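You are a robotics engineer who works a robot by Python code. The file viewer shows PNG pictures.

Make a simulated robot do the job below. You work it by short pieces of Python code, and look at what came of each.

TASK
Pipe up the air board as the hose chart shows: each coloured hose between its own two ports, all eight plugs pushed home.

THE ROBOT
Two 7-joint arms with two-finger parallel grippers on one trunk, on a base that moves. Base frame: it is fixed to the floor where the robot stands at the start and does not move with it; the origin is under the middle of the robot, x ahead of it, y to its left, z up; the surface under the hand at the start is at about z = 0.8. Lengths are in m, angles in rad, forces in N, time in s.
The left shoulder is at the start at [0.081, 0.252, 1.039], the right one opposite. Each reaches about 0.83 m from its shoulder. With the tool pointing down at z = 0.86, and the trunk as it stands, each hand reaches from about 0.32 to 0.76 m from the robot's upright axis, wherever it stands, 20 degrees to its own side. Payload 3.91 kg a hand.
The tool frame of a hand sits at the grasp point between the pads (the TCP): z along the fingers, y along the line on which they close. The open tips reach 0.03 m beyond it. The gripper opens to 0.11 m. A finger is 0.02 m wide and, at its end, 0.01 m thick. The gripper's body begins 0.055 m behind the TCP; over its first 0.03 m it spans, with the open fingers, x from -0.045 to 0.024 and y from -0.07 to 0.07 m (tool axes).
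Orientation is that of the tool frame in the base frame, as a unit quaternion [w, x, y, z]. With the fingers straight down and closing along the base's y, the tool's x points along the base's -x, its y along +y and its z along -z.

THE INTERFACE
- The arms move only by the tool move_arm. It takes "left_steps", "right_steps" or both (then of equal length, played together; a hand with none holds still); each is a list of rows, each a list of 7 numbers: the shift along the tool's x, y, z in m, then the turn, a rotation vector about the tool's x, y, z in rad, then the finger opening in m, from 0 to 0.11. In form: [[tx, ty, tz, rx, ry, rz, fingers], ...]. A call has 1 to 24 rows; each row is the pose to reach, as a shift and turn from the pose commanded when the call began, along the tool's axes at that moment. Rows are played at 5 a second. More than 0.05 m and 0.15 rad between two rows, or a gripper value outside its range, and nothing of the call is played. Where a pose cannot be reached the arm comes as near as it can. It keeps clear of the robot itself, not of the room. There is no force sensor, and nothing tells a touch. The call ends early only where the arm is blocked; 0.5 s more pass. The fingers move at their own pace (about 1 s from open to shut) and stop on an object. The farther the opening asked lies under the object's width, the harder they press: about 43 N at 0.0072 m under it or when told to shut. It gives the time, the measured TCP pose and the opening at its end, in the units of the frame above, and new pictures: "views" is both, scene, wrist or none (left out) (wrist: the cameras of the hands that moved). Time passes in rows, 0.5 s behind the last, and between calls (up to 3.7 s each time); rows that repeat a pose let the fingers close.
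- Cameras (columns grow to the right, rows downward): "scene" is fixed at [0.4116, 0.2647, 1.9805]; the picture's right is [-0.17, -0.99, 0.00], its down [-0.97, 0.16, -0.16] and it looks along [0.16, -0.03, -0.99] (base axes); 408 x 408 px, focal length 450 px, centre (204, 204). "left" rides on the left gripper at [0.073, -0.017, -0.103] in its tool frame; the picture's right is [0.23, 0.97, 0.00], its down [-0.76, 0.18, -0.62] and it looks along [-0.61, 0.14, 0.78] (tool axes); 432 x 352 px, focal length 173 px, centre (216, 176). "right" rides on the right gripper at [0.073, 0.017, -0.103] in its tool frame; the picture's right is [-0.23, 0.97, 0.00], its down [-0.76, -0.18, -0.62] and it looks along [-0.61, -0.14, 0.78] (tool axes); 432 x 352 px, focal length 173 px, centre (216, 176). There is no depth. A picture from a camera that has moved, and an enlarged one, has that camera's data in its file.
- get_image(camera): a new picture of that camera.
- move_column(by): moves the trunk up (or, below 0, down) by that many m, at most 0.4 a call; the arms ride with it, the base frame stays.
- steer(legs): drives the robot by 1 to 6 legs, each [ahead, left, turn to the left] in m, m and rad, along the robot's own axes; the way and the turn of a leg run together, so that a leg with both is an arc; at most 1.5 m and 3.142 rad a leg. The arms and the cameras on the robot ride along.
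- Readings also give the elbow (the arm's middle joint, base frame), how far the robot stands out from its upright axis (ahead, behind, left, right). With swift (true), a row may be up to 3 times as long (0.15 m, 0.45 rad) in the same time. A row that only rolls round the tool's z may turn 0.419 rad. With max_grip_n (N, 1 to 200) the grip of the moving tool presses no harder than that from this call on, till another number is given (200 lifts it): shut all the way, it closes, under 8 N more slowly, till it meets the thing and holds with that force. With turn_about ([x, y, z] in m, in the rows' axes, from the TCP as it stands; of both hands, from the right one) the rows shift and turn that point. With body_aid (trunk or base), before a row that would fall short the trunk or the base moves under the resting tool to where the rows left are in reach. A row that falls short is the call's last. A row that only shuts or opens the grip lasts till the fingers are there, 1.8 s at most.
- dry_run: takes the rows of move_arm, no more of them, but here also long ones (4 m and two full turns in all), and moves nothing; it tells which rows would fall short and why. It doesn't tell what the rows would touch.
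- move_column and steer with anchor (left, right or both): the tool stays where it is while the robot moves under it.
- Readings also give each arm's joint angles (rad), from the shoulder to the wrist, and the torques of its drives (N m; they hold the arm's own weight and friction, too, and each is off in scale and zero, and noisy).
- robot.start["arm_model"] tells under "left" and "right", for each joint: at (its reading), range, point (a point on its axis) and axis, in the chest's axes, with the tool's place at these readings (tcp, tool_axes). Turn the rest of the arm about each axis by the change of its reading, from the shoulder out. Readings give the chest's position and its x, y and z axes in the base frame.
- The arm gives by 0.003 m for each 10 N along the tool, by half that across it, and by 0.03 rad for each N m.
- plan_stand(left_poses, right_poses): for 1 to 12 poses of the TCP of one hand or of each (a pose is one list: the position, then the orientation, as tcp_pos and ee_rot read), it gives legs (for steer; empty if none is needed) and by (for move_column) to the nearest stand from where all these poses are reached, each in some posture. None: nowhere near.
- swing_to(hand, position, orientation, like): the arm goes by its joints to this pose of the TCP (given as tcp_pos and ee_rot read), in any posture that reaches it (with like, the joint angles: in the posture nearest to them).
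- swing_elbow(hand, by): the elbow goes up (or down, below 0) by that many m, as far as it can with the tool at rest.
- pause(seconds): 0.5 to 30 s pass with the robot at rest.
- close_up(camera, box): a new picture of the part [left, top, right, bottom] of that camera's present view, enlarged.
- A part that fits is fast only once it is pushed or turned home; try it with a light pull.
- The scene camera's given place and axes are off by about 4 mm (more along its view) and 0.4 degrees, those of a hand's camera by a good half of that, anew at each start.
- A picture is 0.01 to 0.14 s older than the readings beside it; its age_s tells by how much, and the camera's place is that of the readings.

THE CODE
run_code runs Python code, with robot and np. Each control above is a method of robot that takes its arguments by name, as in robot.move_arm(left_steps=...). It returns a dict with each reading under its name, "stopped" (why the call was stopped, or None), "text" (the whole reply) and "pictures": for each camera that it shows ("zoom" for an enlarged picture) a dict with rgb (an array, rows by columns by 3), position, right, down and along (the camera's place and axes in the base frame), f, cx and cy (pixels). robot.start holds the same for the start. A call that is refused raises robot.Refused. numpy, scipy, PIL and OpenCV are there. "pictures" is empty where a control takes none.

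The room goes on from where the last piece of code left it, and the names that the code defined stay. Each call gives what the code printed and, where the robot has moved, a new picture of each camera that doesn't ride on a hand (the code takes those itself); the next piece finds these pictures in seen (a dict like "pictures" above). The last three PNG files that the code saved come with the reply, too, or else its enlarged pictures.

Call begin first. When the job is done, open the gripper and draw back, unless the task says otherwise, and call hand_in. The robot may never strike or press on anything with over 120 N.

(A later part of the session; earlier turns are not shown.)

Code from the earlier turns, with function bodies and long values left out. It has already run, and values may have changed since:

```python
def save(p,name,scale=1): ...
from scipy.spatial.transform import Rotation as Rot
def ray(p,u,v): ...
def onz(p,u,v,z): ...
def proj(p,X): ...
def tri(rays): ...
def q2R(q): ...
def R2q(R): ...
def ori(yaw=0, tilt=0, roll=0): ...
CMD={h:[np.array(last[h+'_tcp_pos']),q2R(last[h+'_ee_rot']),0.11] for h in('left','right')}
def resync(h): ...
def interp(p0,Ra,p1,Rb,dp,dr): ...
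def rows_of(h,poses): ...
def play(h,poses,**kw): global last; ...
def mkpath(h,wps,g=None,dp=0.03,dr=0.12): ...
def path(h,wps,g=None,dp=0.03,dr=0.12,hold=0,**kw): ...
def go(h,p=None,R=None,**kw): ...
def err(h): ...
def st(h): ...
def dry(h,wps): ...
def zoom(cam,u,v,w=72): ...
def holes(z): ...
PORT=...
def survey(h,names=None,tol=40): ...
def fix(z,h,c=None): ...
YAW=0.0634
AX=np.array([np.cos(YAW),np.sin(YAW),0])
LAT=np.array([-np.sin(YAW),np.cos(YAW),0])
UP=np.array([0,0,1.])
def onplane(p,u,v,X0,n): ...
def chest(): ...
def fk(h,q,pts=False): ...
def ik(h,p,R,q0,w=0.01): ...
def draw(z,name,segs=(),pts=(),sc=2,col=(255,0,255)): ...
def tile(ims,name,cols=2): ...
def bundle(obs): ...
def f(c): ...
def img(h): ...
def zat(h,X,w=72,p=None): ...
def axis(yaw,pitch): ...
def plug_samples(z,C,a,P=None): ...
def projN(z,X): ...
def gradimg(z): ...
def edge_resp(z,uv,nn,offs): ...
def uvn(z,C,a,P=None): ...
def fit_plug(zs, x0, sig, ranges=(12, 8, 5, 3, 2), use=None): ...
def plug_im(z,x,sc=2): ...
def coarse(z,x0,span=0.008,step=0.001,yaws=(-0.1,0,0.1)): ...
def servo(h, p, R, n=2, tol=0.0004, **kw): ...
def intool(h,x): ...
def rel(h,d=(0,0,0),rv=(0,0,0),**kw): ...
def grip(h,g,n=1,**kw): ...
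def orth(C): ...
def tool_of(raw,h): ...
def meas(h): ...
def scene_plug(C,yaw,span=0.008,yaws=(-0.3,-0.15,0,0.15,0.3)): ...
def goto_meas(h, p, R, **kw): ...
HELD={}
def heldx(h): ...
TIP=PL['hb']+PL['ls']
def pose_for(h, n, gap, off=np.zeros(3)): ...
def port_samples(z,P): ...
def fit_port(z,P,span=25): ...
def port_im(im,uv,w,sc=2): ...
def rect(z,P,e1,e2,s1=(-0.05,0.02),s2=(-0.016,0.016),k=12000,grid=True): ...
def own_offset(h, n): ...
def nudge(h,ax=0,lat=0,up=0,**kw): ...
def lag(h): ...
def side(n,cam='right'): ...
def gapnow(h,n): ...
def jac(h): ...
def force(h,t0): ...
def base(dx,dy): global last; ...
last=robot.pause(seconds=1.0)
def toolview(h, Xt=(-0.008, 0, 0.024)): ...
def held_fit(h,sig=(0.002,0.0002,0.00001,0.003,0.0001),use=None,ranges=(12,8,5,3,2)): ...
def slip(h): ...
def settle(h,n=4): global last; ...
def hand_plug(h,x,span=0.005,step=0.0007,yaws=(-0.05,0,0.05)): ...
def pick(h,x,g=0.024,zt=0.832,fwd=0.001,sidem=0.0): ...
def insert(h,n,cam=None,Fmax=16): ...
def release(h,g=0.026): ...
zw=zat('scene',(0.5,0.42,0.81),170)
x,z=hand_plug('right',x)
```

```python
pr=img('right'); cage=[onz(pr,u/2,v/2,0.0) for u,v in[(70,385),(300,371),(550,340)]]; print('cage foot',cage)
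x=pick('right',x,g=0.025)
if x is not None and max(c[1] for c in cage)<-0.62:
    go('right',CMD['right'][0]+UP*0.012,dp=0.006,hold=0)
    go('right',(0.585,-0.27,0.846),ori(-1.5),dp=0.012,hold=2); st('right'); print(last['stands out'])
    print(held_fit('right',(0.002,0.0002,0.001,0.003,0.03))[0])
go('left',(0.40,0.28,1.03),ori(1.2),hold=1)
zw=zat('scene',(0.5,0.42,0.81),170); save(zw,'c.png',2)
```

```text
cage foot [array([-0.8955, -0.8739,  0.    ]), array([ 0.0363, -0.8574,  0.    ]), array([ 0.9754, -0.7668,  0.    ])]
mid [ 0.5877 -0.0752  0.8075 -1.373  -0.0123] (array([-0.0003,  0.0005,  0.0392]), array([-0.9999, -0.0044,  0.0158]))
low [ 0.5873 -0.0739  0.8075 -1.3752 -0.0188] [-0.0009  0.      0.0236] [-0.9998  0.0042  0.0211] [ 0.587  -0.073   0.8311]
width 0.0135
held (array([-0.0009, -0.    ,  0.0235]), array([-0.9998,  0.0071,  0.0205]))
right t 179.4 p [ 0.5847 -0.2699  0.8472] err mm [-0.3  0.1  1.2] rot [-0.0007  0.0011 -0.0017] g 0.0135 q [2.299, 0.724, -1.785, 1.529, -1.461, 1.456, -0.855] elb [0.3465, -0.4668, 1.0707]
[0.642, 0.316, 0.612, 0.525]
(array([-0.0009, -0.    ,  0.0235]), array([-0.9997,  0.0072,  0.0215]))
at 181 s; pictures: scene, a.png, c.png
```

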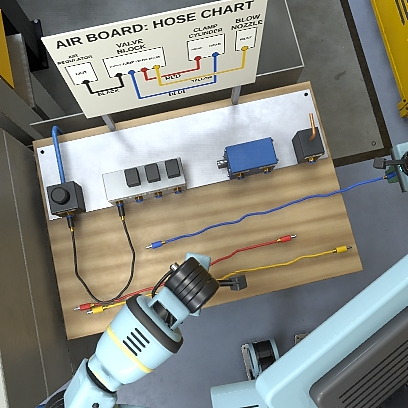

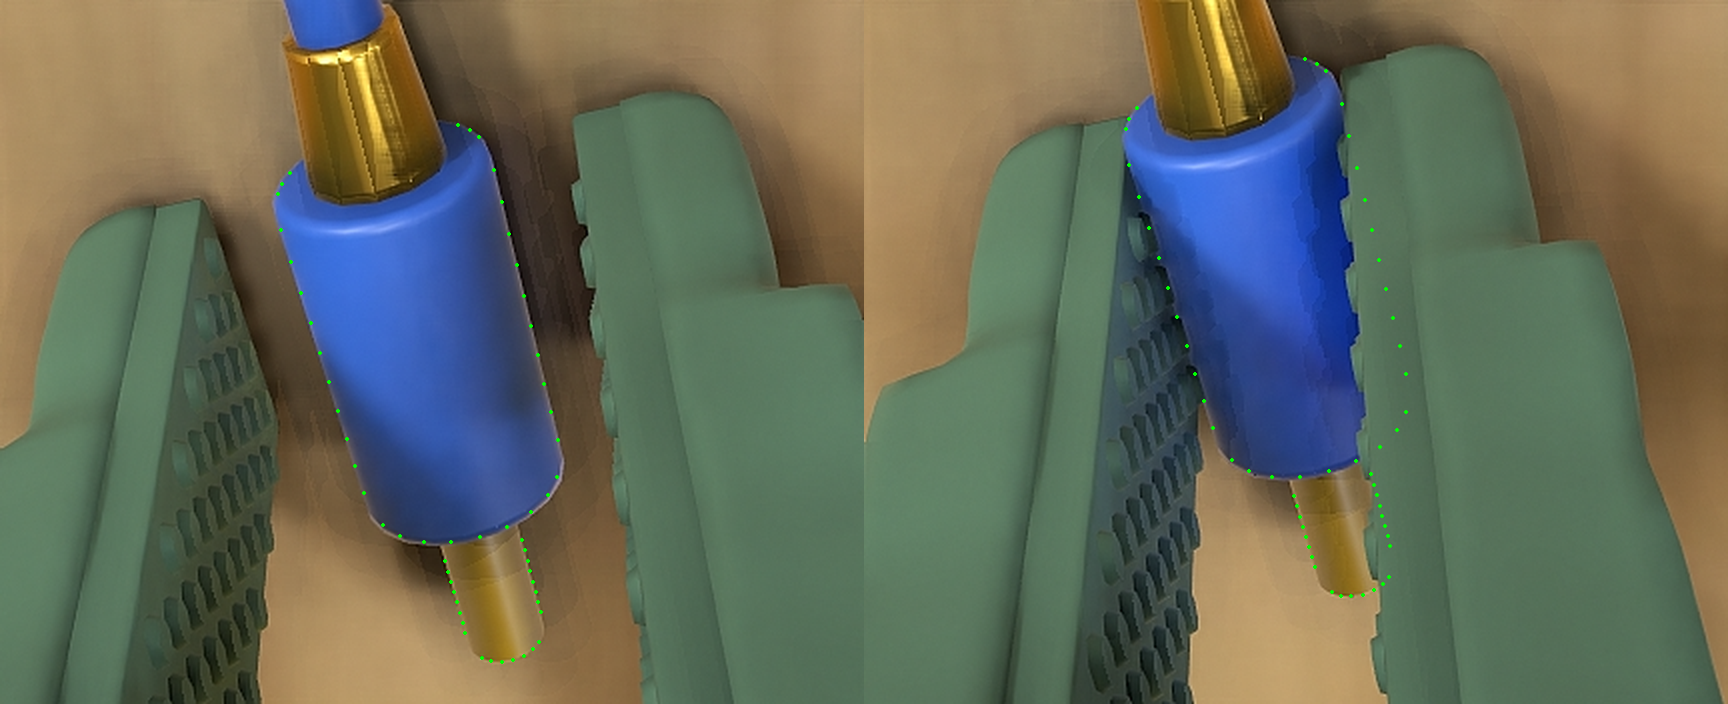

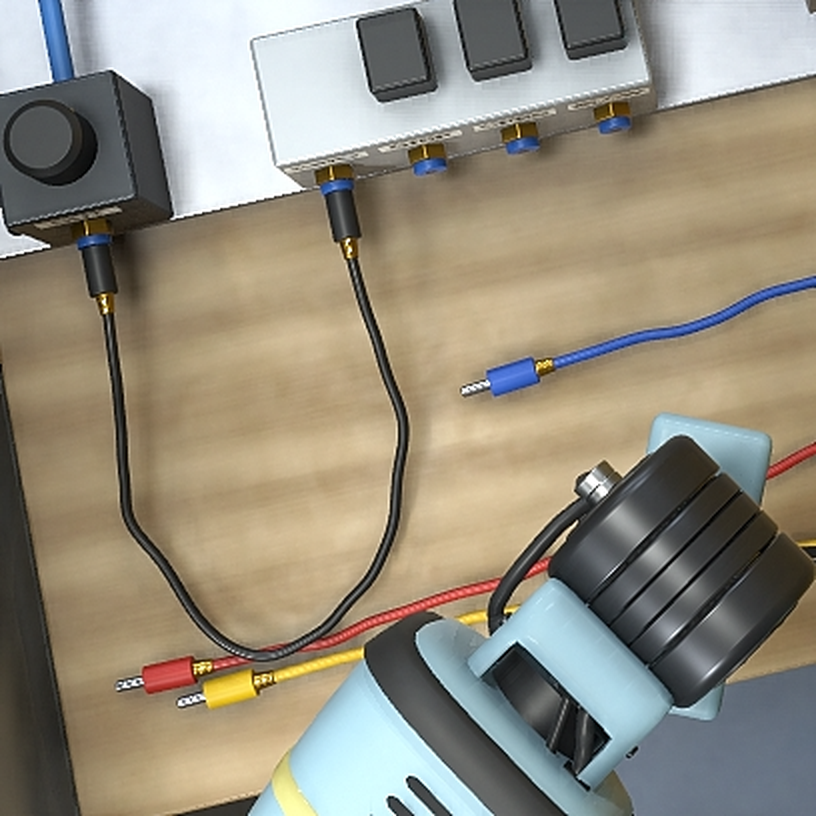

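```python
x,zS=scene_plug(onz(zw,513/2,375/2,0.8075),1.68,0.006); print(x); xs_=x.copy()
path('left',[((x[0]-0.02,x[1]-0.01,0.95),ori(x[3])),((x[0],x[1],0.9),ori(x[3]))],g=0.025,hold=3); st('left'); print(last['stands out'])
x,z=hand_plug('left',x); print(x); plug_im(z,x).save('b.png')
assert np.linalg.norm(x[:3]-xs_[:3])<0.005
x=pick('left',x,g=0.025)
```

```text
[ 0.5078  0.3622  0.8075  1.7077 -0.    ]
left t 183.1 p [0.5036 0.3631 0.8994] err mm [-4.2  0.9 -0.6] rot [0.0045 0.0033 0.0007] g 0.0252 q [-0.309, 2.1, 0.834, 1.798, 1.857, -1.381, 2.318] elb [0.2387, 0.5123, 1.1397]
[0.642, 0.316, 0.606, 0.525]
[ 0.5066  0.3629  0.8075  1.713  -0.0136]
mid [0.509  0.3631 0.8075 1.7179 0.0047] (array([-0.001 ,  0.001 ,  0.0393]), array([-0.9999,  0.008 , -0.0105]))
low [0.5082 0.362  0.8075 1.7134 0.0026] [-0.0004  0.0001  0.0252] [-1.     -0.0044  0.0041] [0.5084 0.3614 0.8327]
width 0.0133
held (array([-0.001 , -0.0003,  0.0251]), array([-1.    , -0.0061,  0.0069]))
at 188 s; pictures: scene, b.png, a.png
```

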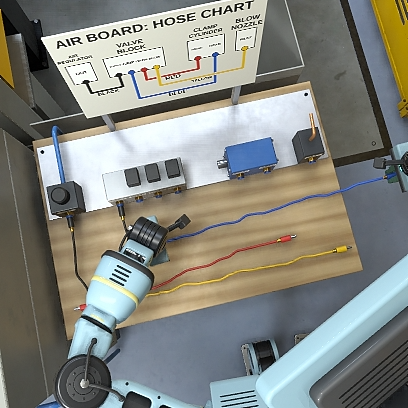

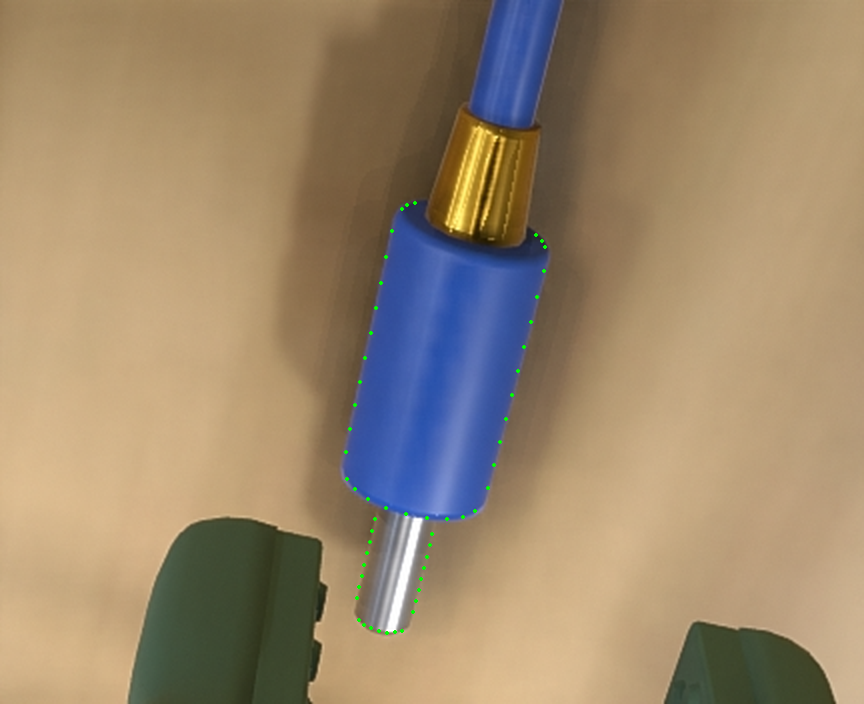

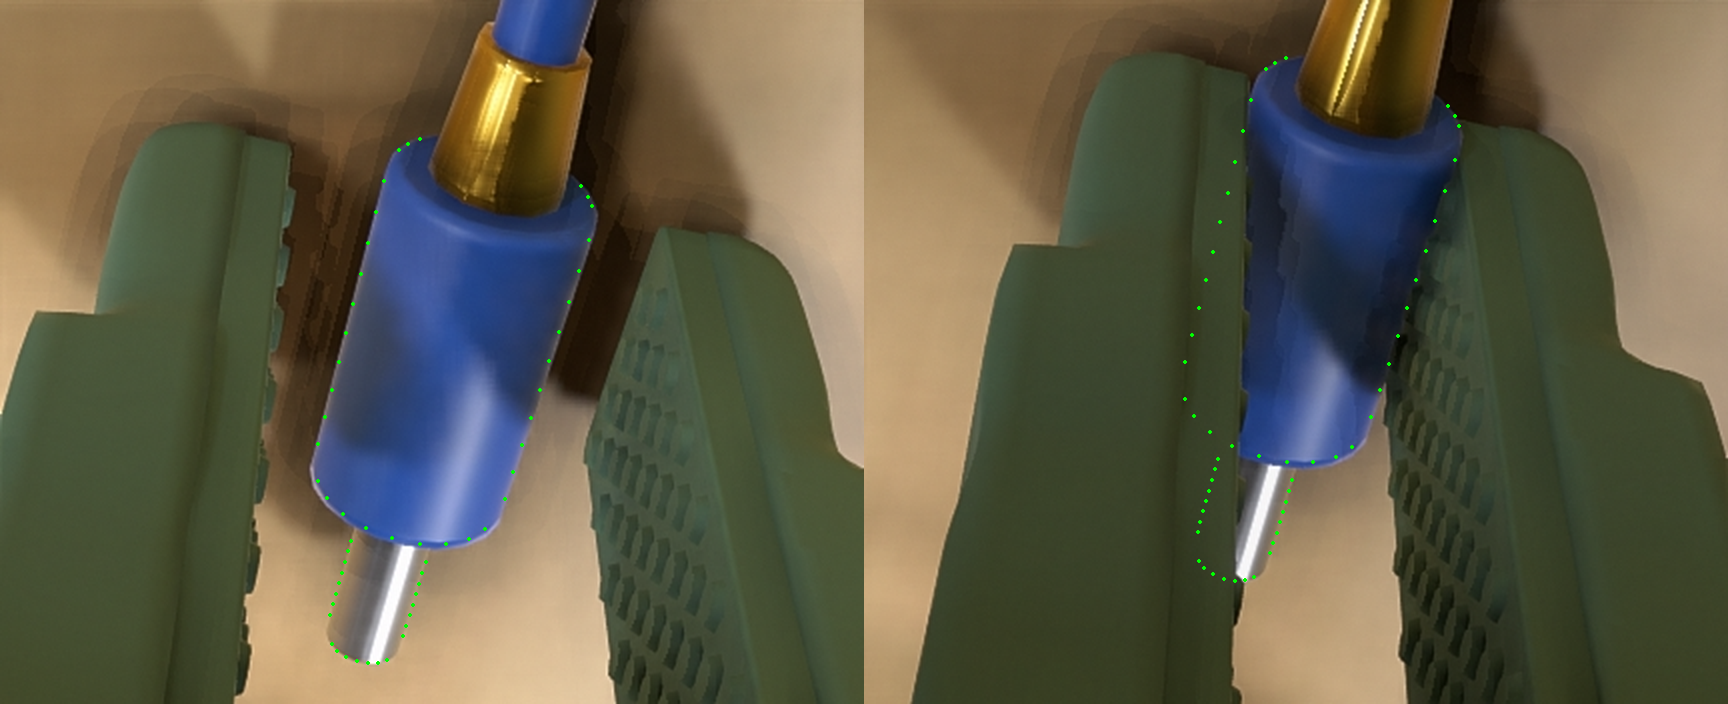

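```python
def both(wl,wr,dp=0.015,dr=0.08,hold=2):
    # wl, wr: equal-length lists of (p,R); played in step
    global last
    PLs=[];PRs=[]; cur={h:(CMD[h][0],CMD[h][1]) for h in CMD}
    for (pl,Rl),(pr,Rr) in zip(wl,wr):
        tg={'left':(np.array(pl,float),Rl),'right':(np.array(pr,float),Rr)}
        n=max(len(interp(*cur[h],*tg[h],dp,dr)) for h in tg)
        for h,L in(('left',PLs),('right',PRs)):
            p0,Ra=cur[h]; p1,Rb=tg[h]; rv=Rot.from_matrix(Ra.T@Rb).as_rotvec()
            L+=[(p0+(p1-p0)*k/n,Ra@Rot.from_rotvec(rv*k/n).as_matrix(),CMD[h][2]) for k in range(1,n+1)]
        cur=tg
    PLs+=[PLs[-1]]*hold; PRs+=[PRs[-1]]*hold
    for i in range(0,len(PLs),24):
        a,b=PLs[i:i+24],PRs[i:i+24]
        last=robot.move_arm(left_steps=rows_of('left',a),right_steps=rows_of('right',b))
        CMD['left']=[a[-1][0].copy(),a[-1][1].copy(),a[-1][2]]; CMD['right']=[b[-1][0].copy(),b[-1][1].copy(),b[-1][2]]
        if last['stopped']: print('STOPPED',last['stopped']); resync('left'); resync('right'); return False
    return True
p,R=pose_for('left','GRIP',0.015); pl=CMD['left'][0]
wl=[(pl+np.array([0,-0.01,0.043]),CMD['left'][1]),((0.53,0.36,0.877),ori(0.8)),((0.555,0.38,0.876),R),(p,R)]
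wr=[((0.585,-0.245,0.85),ori(-1.5)),((0.585,-0.18,0.85),ori(-1.45)),((0.585,-0.11,0.85),ori(-1.4)),((0.588,-0.08,0.85),ori(-1.35))]
ok=both(wl,wr); st('left'); st('right')
r,im=held_fit('left',(0.002,0.0002,0.0005,0.003,0.02)); print(r); im.save('a.png')
save(zat('scene',(0.52,0.24,0.81),300),'c.png',2)
```

```text
left t 194.3 p [0.5721 0.3867 0.8748] err mm [-1.5  2.8 -0.2] rot [ 0.0011 -0.0014  0.0026] g 0.0133 q [-0.508, 2.21, 0.956, 1.485, 1.864, -1.37, 0.506] elb [0.2856, 0.4884, 1.1144]
right t 194.3 p [ 0.5874 -0.0804  0.8502] err mm [-0.6 -0.4  0.2] rot [-0.0031  0.0036 -0.0077] g 0.0135 q [2.295, 0.272, -1.754, 1.332, -1.412, 1.463, -0.749] elb [0.4091, -0.3258, 1.0691]
(array([-0.001 , -0.0002,  0.0248]), array([-1.    , -0.0056,  0.0061]))
at 194 s; pictures: scene, a.png, c.png
```

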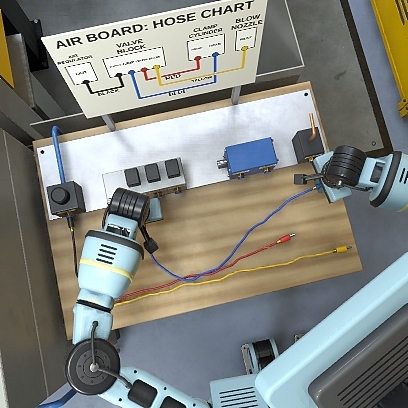

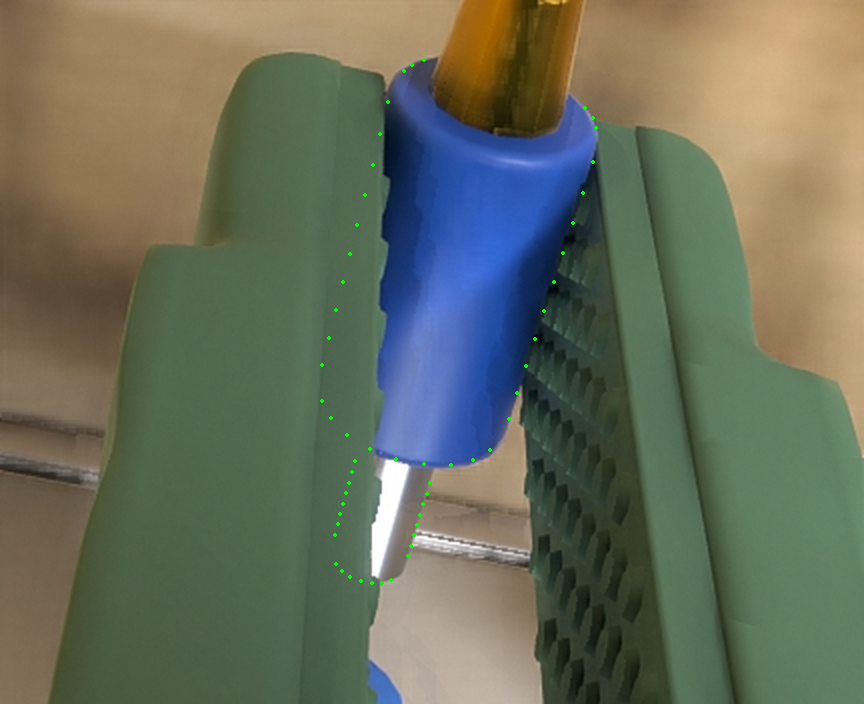

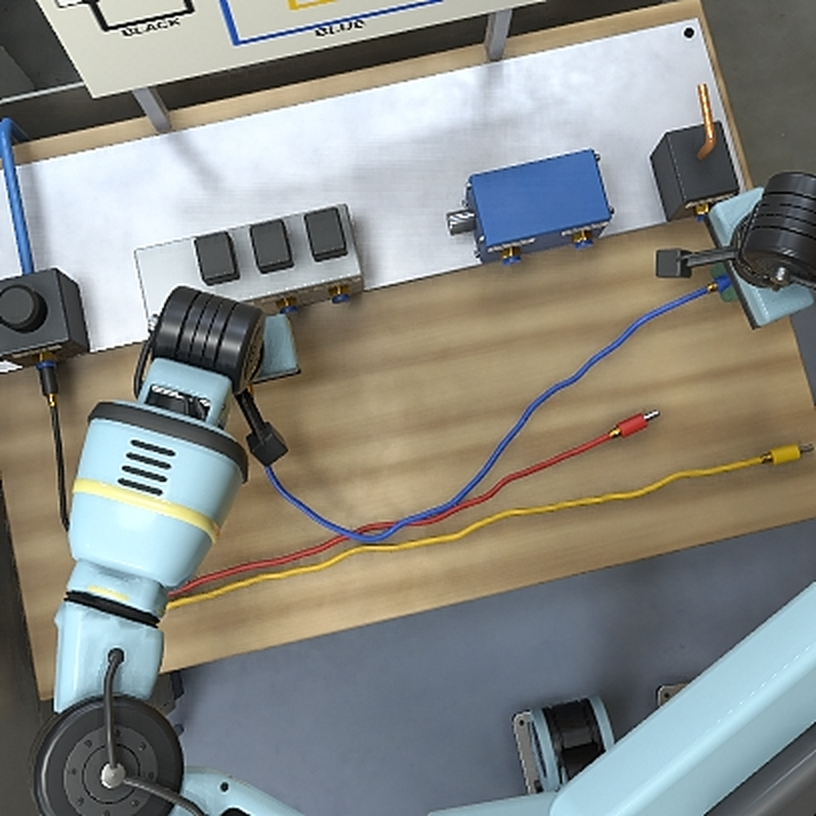

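```python
HELD['left']=r
def own(h,n):
    HELD[h],_=held_fit(h,(0.001,0.0002,0.00001,0.003,0.0001),ranges=(4,3,2))
    x=heldx(h); p=img(h); u,v=proj(p,x[:3]+AX*0.016); raw=zoom(h,u,v); z=fix(raw,h)
    pt,Rt=tool_of(raw,h); C=pt+Rt@HELD[h][0]; a=Rt@HELD[h][1]; x=np.array([*C,np.arctan2(a[1],a[0]),np.arcsin(a[2])]); tip=C+a*TIP
    c,uv,w=fit_port(z,PORT[n],16); Pm=onplane(z,c[0],c[1],PORT[n],AX)
    B=np.array([AX,LAT,UP]); d0=B@(tip-PORT[n]); d=B@(tip-Pm); m=np.array([d[0],d[1],(d[2]+d0[2])/2])
    print(n,'pose',(d0*1000).round(1),'pic',(d*1000).round(1),'use',(m*1000).round(1),'pts',int((w>0.05).sum()),'yaw,pitch err',(x[3:]-[YAW,0]).round(3))
    return m,port_im(plug_im(z,x),uv,w)
def align(h,n):
    settle(h); m,im1=own(h,n)
    assert np.abs(m[1:]).max()<0.006
    nudge(h,-m[0]-0.007,-m[1],-m[2],dp=0.005,hold=3); settle(h); m,im2=own(h,n)
    nudge(h,-m[0]-0.0035,-m[1]*0.8,-m[2]*0.7,dp=0.005,hold=3); settle(h); m,im3=own(h,n)
    tile([im2,im3],'a.png'); return m
m=align('left','GRIP')
```

```text
GRIP pose [-16.2   2.9   0.2] pic [-16.2   1.5   0.4] use [-16.2   1.5   0.3] pts 14 yaw,pitch err [-0.003  0.002]
GRIP pose [-7.8 -0.2  1. ] pic [-7.8 -0.2  1.4] use [-7.8 -0.2  1.2] pts 22 yaw,pitch err [-0.006  0.   ]
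GRIP pose [-2.8 -0.3 -0.6] pic [-2.8  0.1 -0.5] use [-2.8  0.1 -0.5] pts 20 yaw,pitch err [-0.006 -0.001]
at 198 s; pictures: scene, a.png
```

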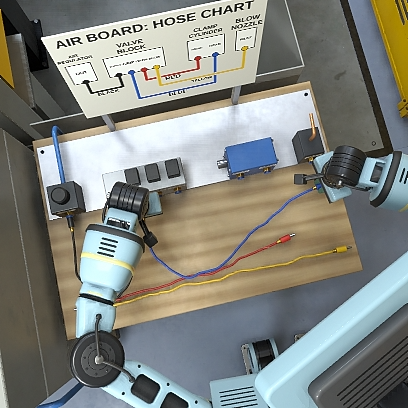

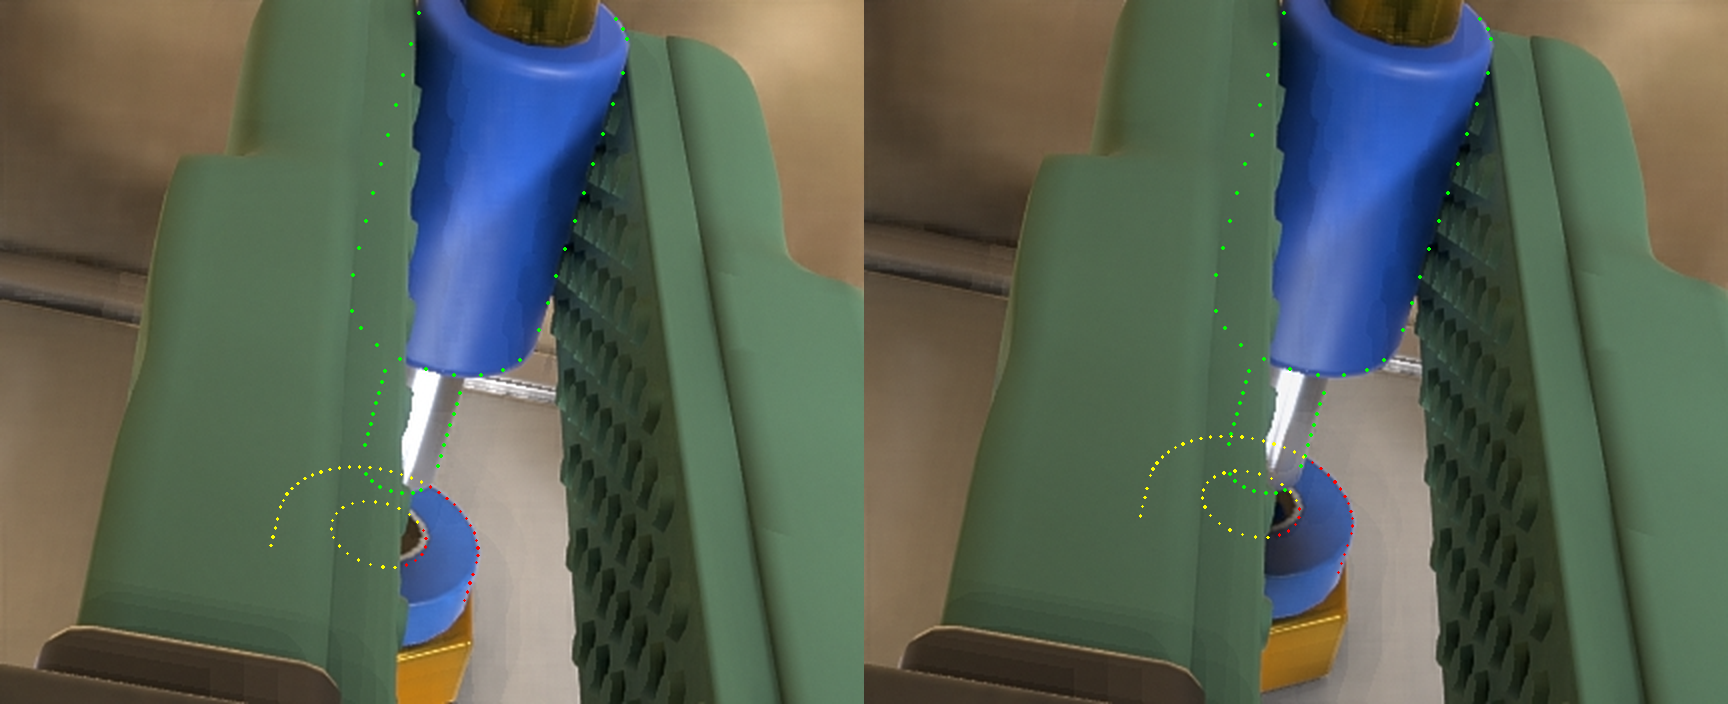

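```python
nudge('left',0,0,0.0002,hold=0)
good=insert('left','GRIP'); print(good)
```

```text
0 lag [-0.5  2.   0.9] depth [5.  0.6 0.2] F [ 3.2  0.4 -2.1] slip [-0.   0.1 -0. ]
1 lag [-2.3  0.1  1.4] depth [ 7.2 -1.4  0.7] F [ 3.3  0.8 -1.6] slip [ 0.  0. -0.]
2 lag [-2.3  0.7  0.4] depth [11.1 -0.8 -0.4] F [ 6.2  0.9 -0.5] slip [-0.1  0.1 -0. ]
3 lag [-4.7  2.2  0.8] depth [11.5  0.8 -0.2] F [10.1  0.5 -0.8] slip [-0.1  0.  -0. ]
4 lag [-3.7  0.1  0.7] depth [15.6 -1.4 -0.2] F [10.9  0.8 -1.9] slip [-0.1  0.1 -0. ]
5 lag [-6.5  0.2  1.7] depth [15.7 -1.3  0.6] F [12.4  3.4 -0.8] slip [-0.1  0.1 -0. ]
6 lag [-9.  -0.3  1.4] depth [16.1 -2.   0.2] F [21.   3.6 -1.7] slip [-0.1  0.1 -0. ]
pull: lag [ 0.8  1.3 -0. ] depth [14.6 -0.2 -0.4] F [-7.7  2.7  1.6] slip [-0.1  0.1 -0. ]
rest: lag [-1.1  0.6  0.9] depth [16.  -0.9  0.3] F [-0.2  3.6  0.9]
True
at 207 s; pictures: scene, a.png
```

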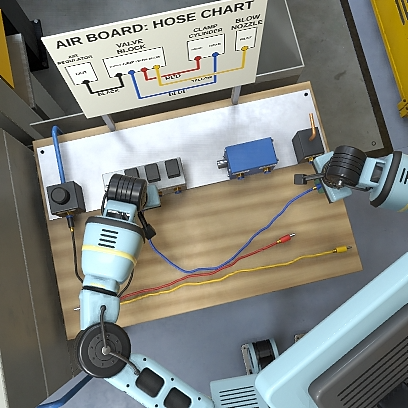

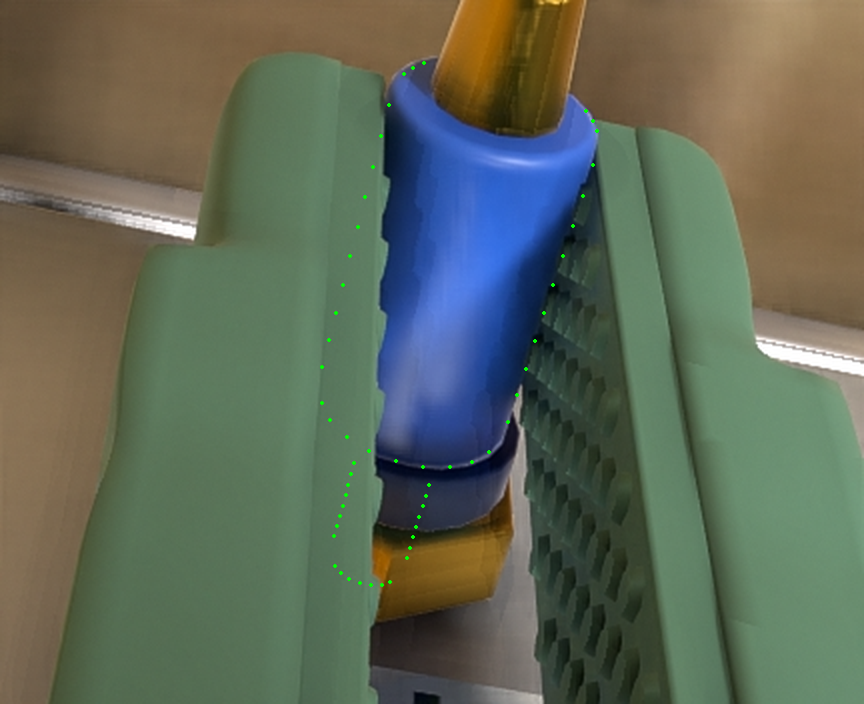

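```python
release('left',0.024)
go('left',(0.46,0.27,1.0),ori(0.6),hold=1)
go('right',(0.582,-0.075,0.848),ori(-1.15),dp=0.01,dr=0.06,hold=1)
goto_meas('right',(0.582,-0.075,0.8325),ori(-1.15),dp=0.005,hold=2); st('right')
grip('right',0.027); go('right',CMD['right'][0]+UP*0.07,dp=0.02)
go('right',(0.5,-0.16,0.97),ori(-1.15),hold=1)
zw=zat('scene',(0.52,0.24,0.81),300); save(zw,'c.png',2)
x,zS=scene_plug(onz(zw,632/2,425/2,0.8075),-1.3,0.012); print(x); xs_=x.copy(); plug_im(zS,x).save('a.png')
dry('right',[((x[0],x[1],0.9),ori(x[3])),((x[0],x[1],0.8325),ori(x[3])),((0.5,-0.17,0.84),ori(-1.4))])
print(robot.plan_stand(right_poses=[[0.623,0.123,0.874]+R2q(ori(YAW)),[0.635,0.123,0.874]+R2q(ori(YAW))])['text'])
```

```text
right t 213.5 p [ 0.5821 -0.0751  0.8343] err mm [ 0.5 -0.3  0.7] rot [-0.0007 -0.0022 -0.0001] g 0.0135 q [2.265, 0.276, -1.751, 1.363, -1.443, 1.438, -0.923] elb [0.4085, -0.3314, 1.0588]
[ 0.4696  0.0318  0.8075 -1.3027 -0.    ]
every row is in reach
legs: [[0.075, 0.075, 0.0], [0.0, 0.0, 0.262]]
by: 0.0
at 217 s; pictures: scene, c.png, a.png
```

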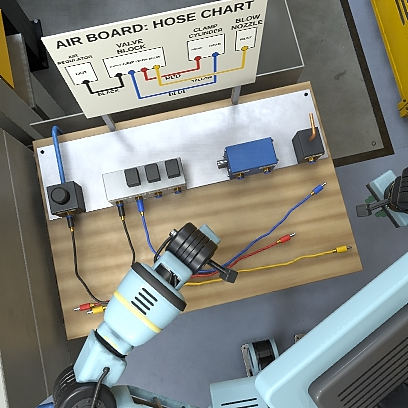

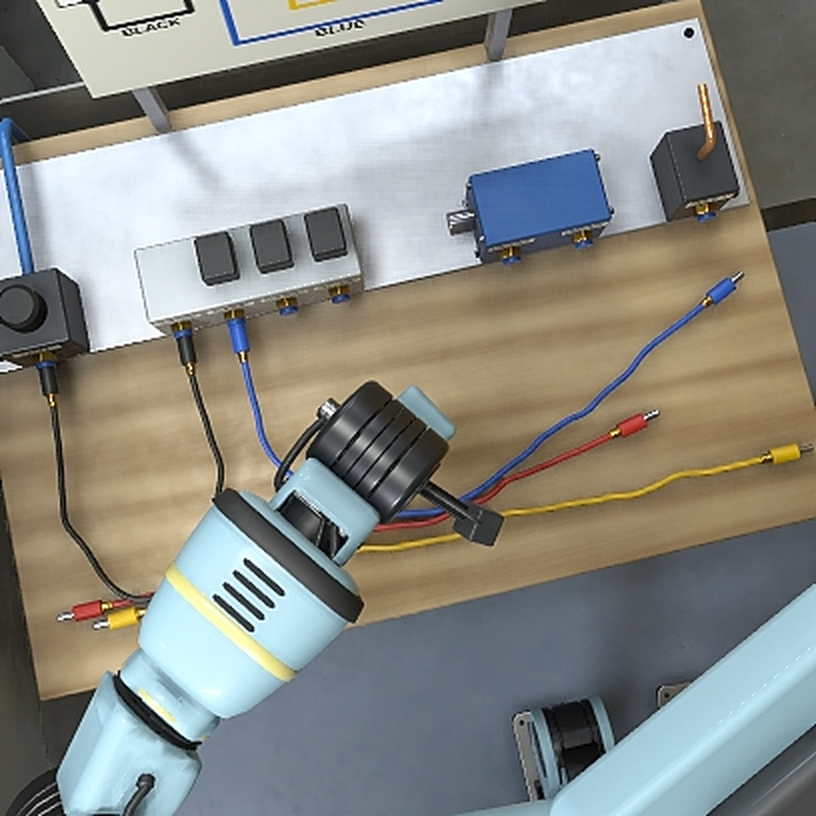

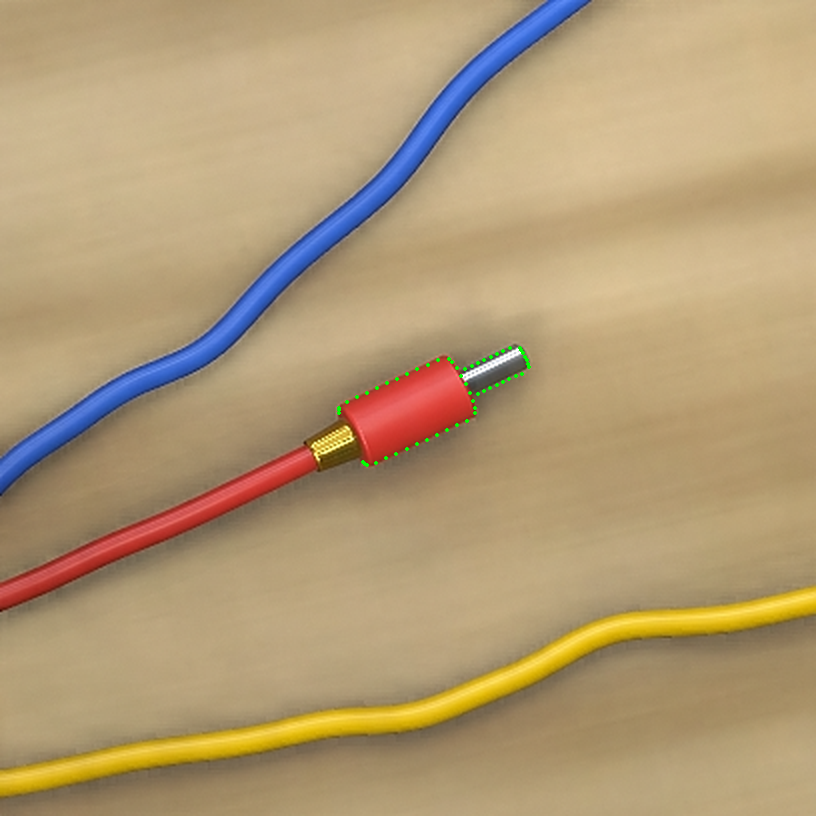

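```python
go('left',(0.5,0.40,1.0),ori(1.2),hold=0)
path('right',[((x[0],x[1]-0.02,0.94),ori(x[3])),((x[0],x[1],0.9),ori(x[3]))],g=0.025,hold=3); st('right')
x,z=hand_plug('right',x); print(x); plug_im(z,x).save('b.png')
assert np.linalg.norm(x[:3]-xs_[:3])<0.006
x=pick('right',x,g=0.025)
if x is not None:
    go('right',CMD['right'][0]+UP*0.012,dp=0.006,hold=0)
    go('right',(0.51,-0.17,0.846),ori(-1.35),dp=0.012,hold=2); st('right')
    print(held_fit('right',(0.002,0.0002,0.001,0.003,0.03))[0])
go('left',(0.44,0.30,0.97),ori(1.5),hold=2)
tile([draw(img('left'),None),draw(zat('left',(0.405,0.37,0.807),110),None)],'c.png')
```

```text
right t 220.7 p [0.4714 0.0317 0.8997] err mm [ 1.8 -0.1 -0.3] rot [0.0015 0.0005 0.0023] g 0.0251 q [2.431, 0.096, -1.703, 1.58, -1.304, 1.463, -0.393] elb [0.4055, -0.2695, 1.1103]
[ 0.4696  0.0325  0.8075 -1.2942 -0.0183]
mid [ 0.4683  0.0333  0.8075 -1.2924 -0.014 ] (array([-0.0012,  0.0001,  0.0386]), array([-0.9999,  0.0078,  0.0098]))
low [ 0.4682  0.0349  0.8075 -1.2915 -0.0099] [-0.0004  0.0006  0.0251] [-0.9999 -0.0004  0.0149] [0.4676 0.0353 0.8326]
width 0.0133
held (array([-0.0003, -0.0002,  0.025 ]), array([-0.9999,  0.0043,  0.0132]))
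right t 230.3 p [ 0.5105 -0.1714  0.8433] err mm [ 0.5 -1.4 -2.7] rot [ 0.0012  0.0003 -0.0008] g 0.0133 q [2.388, 0.625, -1.838, 1.827, -1.431, 1.395, -0.628] elb [0.3641, -0.4398, 1.0857]
(array([-0.0003, -0.0001,  0.0248]), array([-0.9998,  0.0026,  0.0201]))
at 232 s; pictures: scene, b.png, a.png, c.png
```

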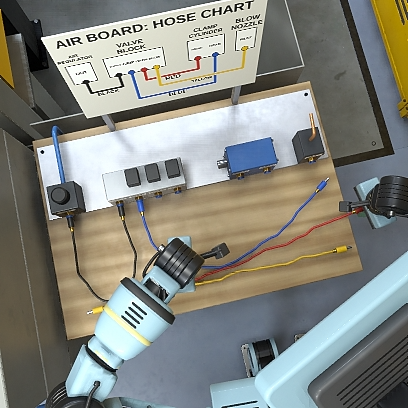

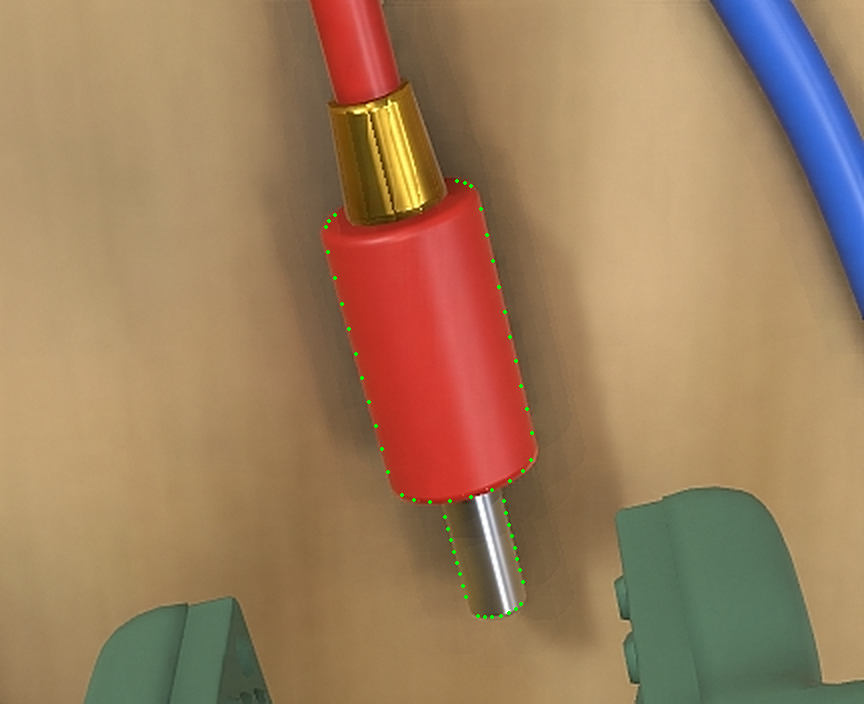

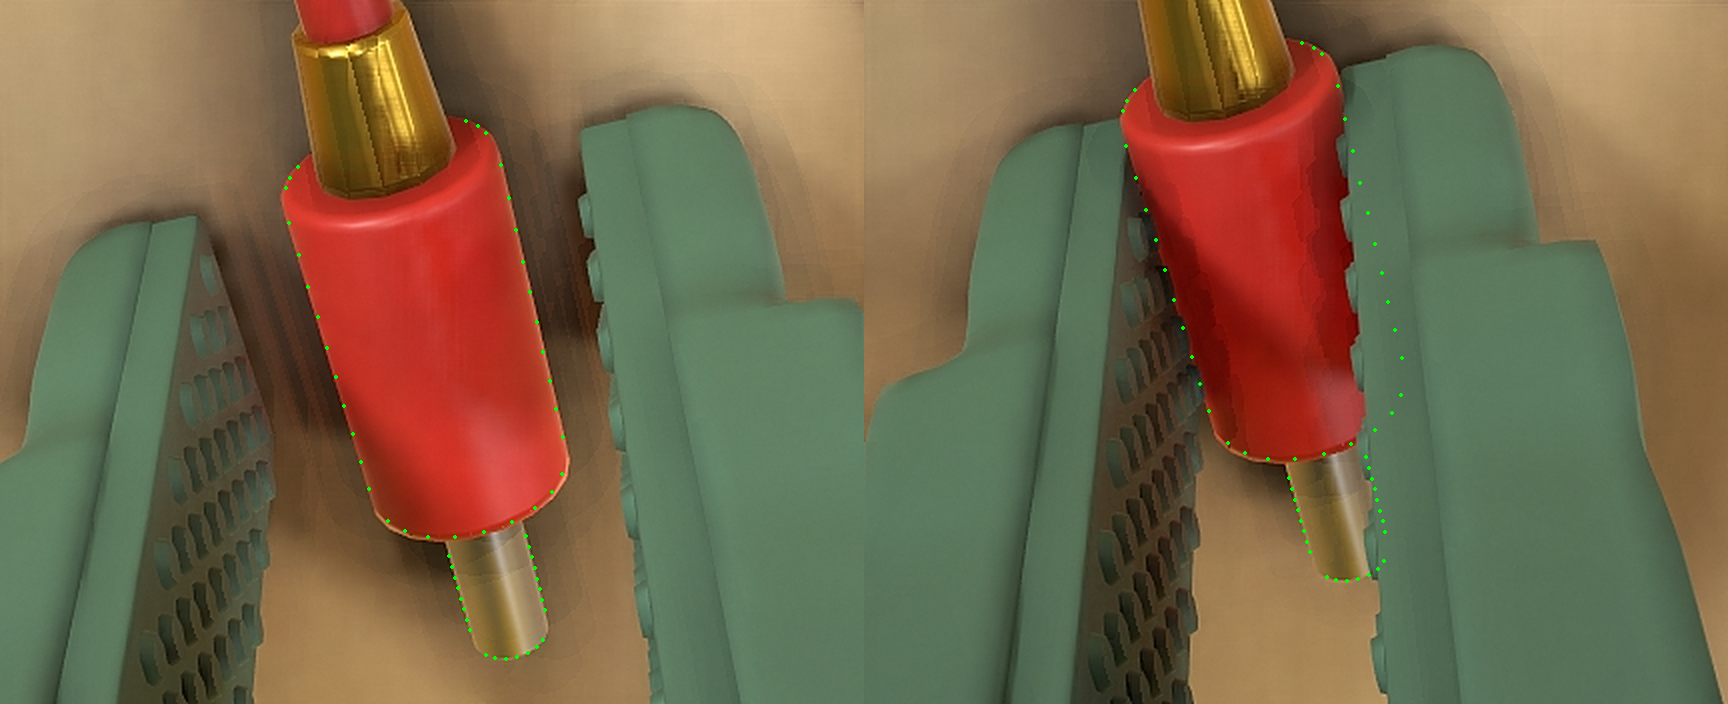

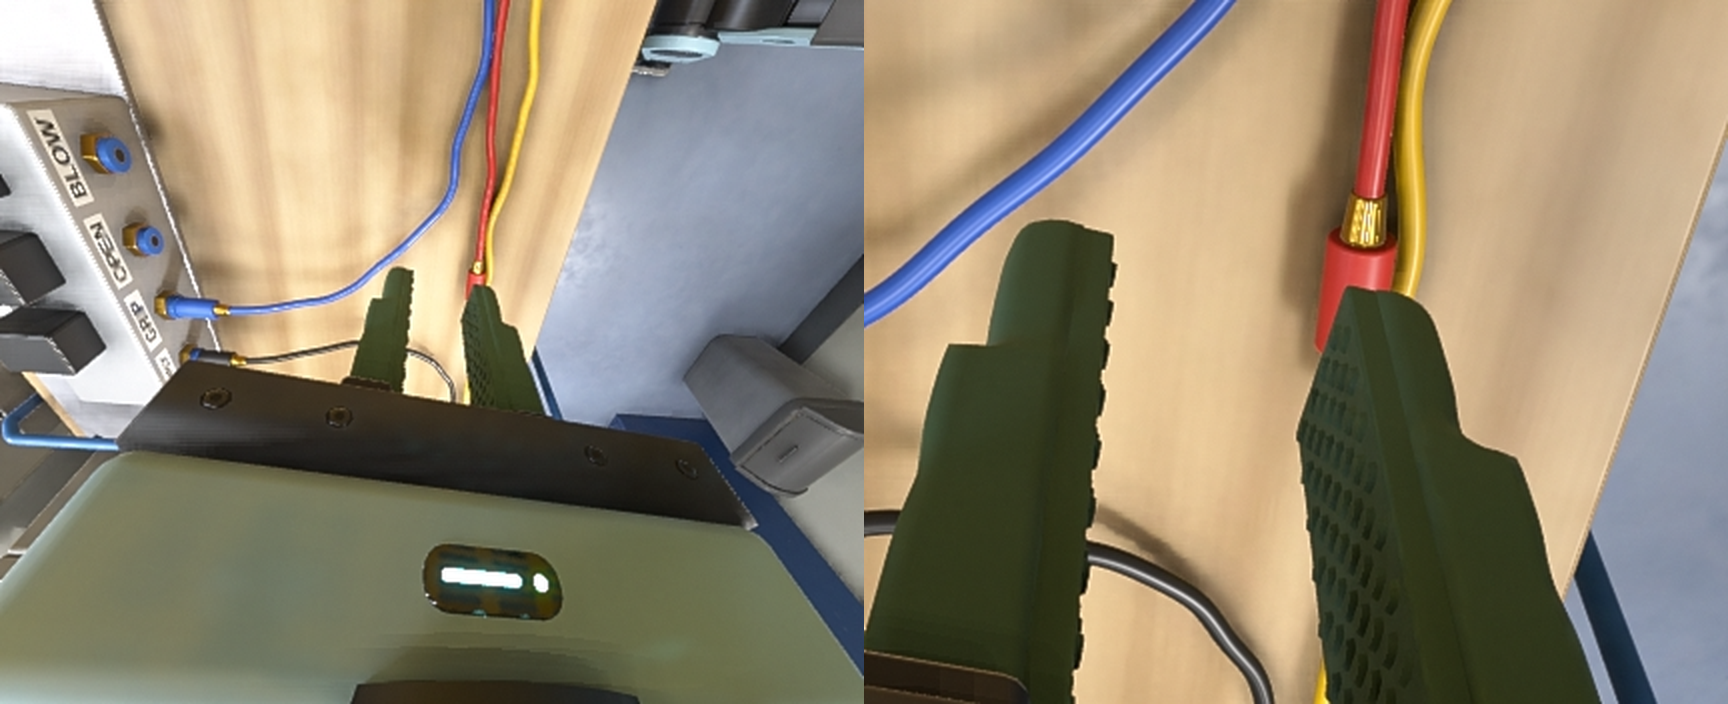

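```python
go('left',(0.50,0.26,0.98),ori(1.5),hold=2)
zw=zat('scene',(0.42,0.42,0.805),110); save(zw,'a.png',2)
go('left',(0.40,0.38,0.92),ori(1.62),g=0.06,hold=3); st('left'); print(last['stands out'])
pl_=zat('left',(0.39,0.41,0.805),150)
grid=[[(xx,0.33,0.803),(xx,0.52,0.803)] for xx in(0.35,0.37,0.39,0.41,0.43)]+[[(0.33,yy,0.803),(0.45,yy,0.803)] for yy in(0.36,0.40,0.44,0.48)]
draw(pl_,'b.png',segs=grid)
```

```text
left t 234.8 p [0.3985 0.3814 0.921 ] err mm [-1.5  1.4  1. ] rot [-0.001  -0.0024 -0.0018] g 0.0604 q [0.051, 1.77, 0.712, 2.154, 1.799, -1.606, 2.323] elb [0.1438, 0.5574, 1.0901]
[0.571, 0.317, 0.648, 0.494]
at 235 s; pictures: scene, a.png, b.png
```

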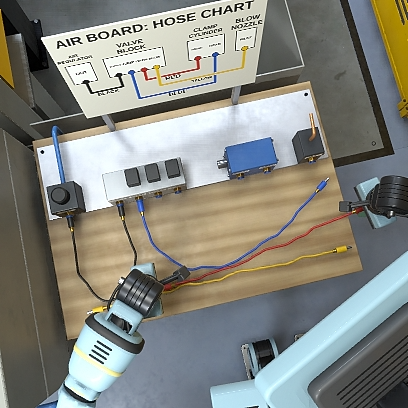

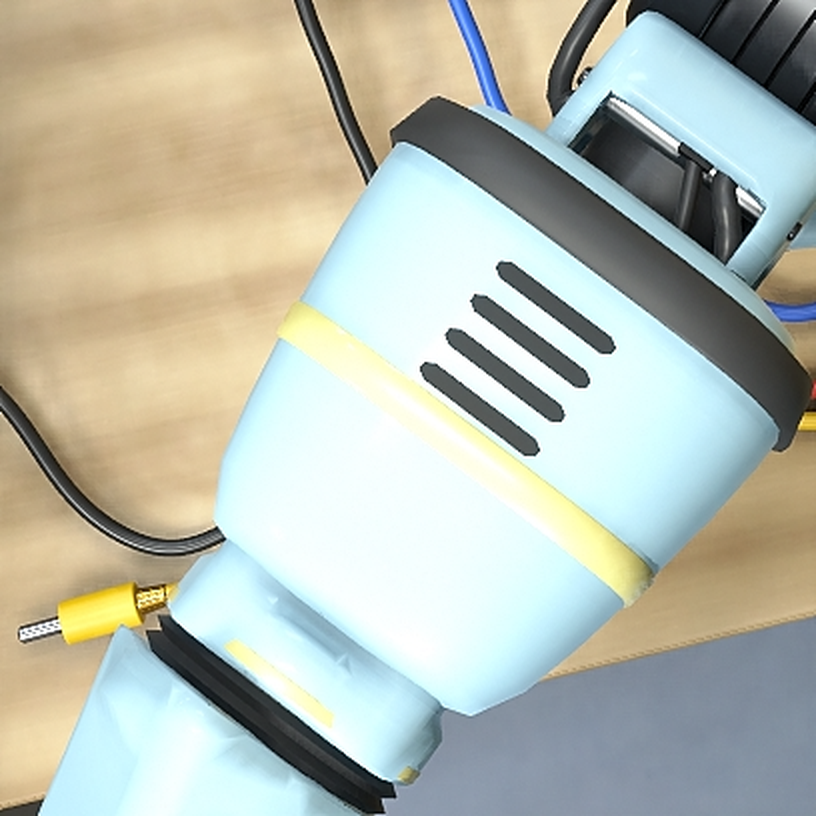

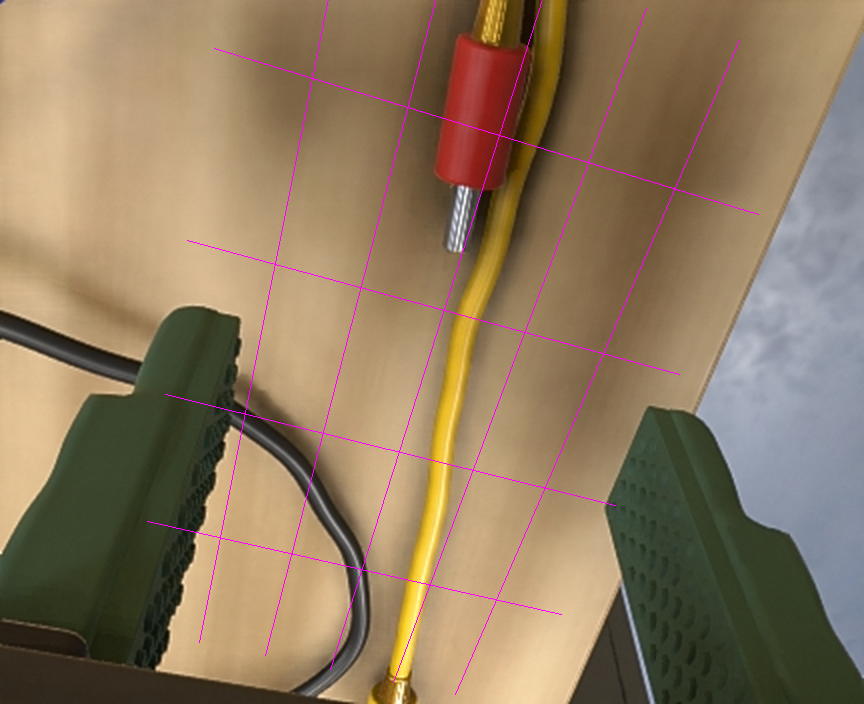

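```python
last=robot.swing_elbow(hand='left',by=0.08); resync('left'); st('left'); print(last['stands out'])
go('left',(0.404,0.405,0.86),ori(1.62),g=0.001,dp=0.015,hold=4); settle('left')
goto_meas('left',(0.404,0.405,0.832),ori(1.62),dp=0.006,hold=2); st('left'); print(last['stands out'])
im1=draw(zat('left',(0.39,0.39,0.805),150),None)
go('left',CMD['left'][0]+np.array([-0.038,-0.004,0]),dp=0.005,hold=1); st('left'); print(last['stands out'])
go('left',CMD['left'][0]+np.array([0.006,0,0.0]),dp=0.005,hold=0)
go('left',(0.395,0.36,0.90),ori(1.62),dp=0.02,hold=0); grip('left',0.024); settle('left')
tile([im1,draw(zat('left',(0.39,0.39,0.805),150),None,segs=grid)],'b.png')
```

```text
left t 236.3 p [0.3989 0.3808 0.9208] err mm [0. 0. 0.] rot [0. 0. 0.] g 0.0604 q [0.407, 2.004, 0.199, 2.154, 1.93, -1.335, 2.244] elb [0.1385, 0.5363, 1.1707]
[0.571, 0.316, 0.632, 0.493]
left t 240.3 p [0.4025 0.4038 0.8348] err mm [-0.1 -0.5  0.9] rot [0.0025 0.0055 0.0033] g 0.0 q [0.234, 1.934, 0.119, 2.131, 1.742, -1.18, 2.232] elb [0.1525, 0.5489, 1.1371]
[0.571, 0.316, 0.64, 0.493]
left t 242.2 p [0.3651 0.3996 0.835 ] err mm [ 0.7 -0.6  1. ] rot [0.0023 0.0035 0.0033] g 0.0 q [0.525, 1.868, -0.138, 2.264, 1.679, -1.225, 2.279] elb [0.1163, 0.5563, 1.125]
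[0.571, 0.317, 0.649, 0.493]
at 246 s; pictures: scene, b.png
```

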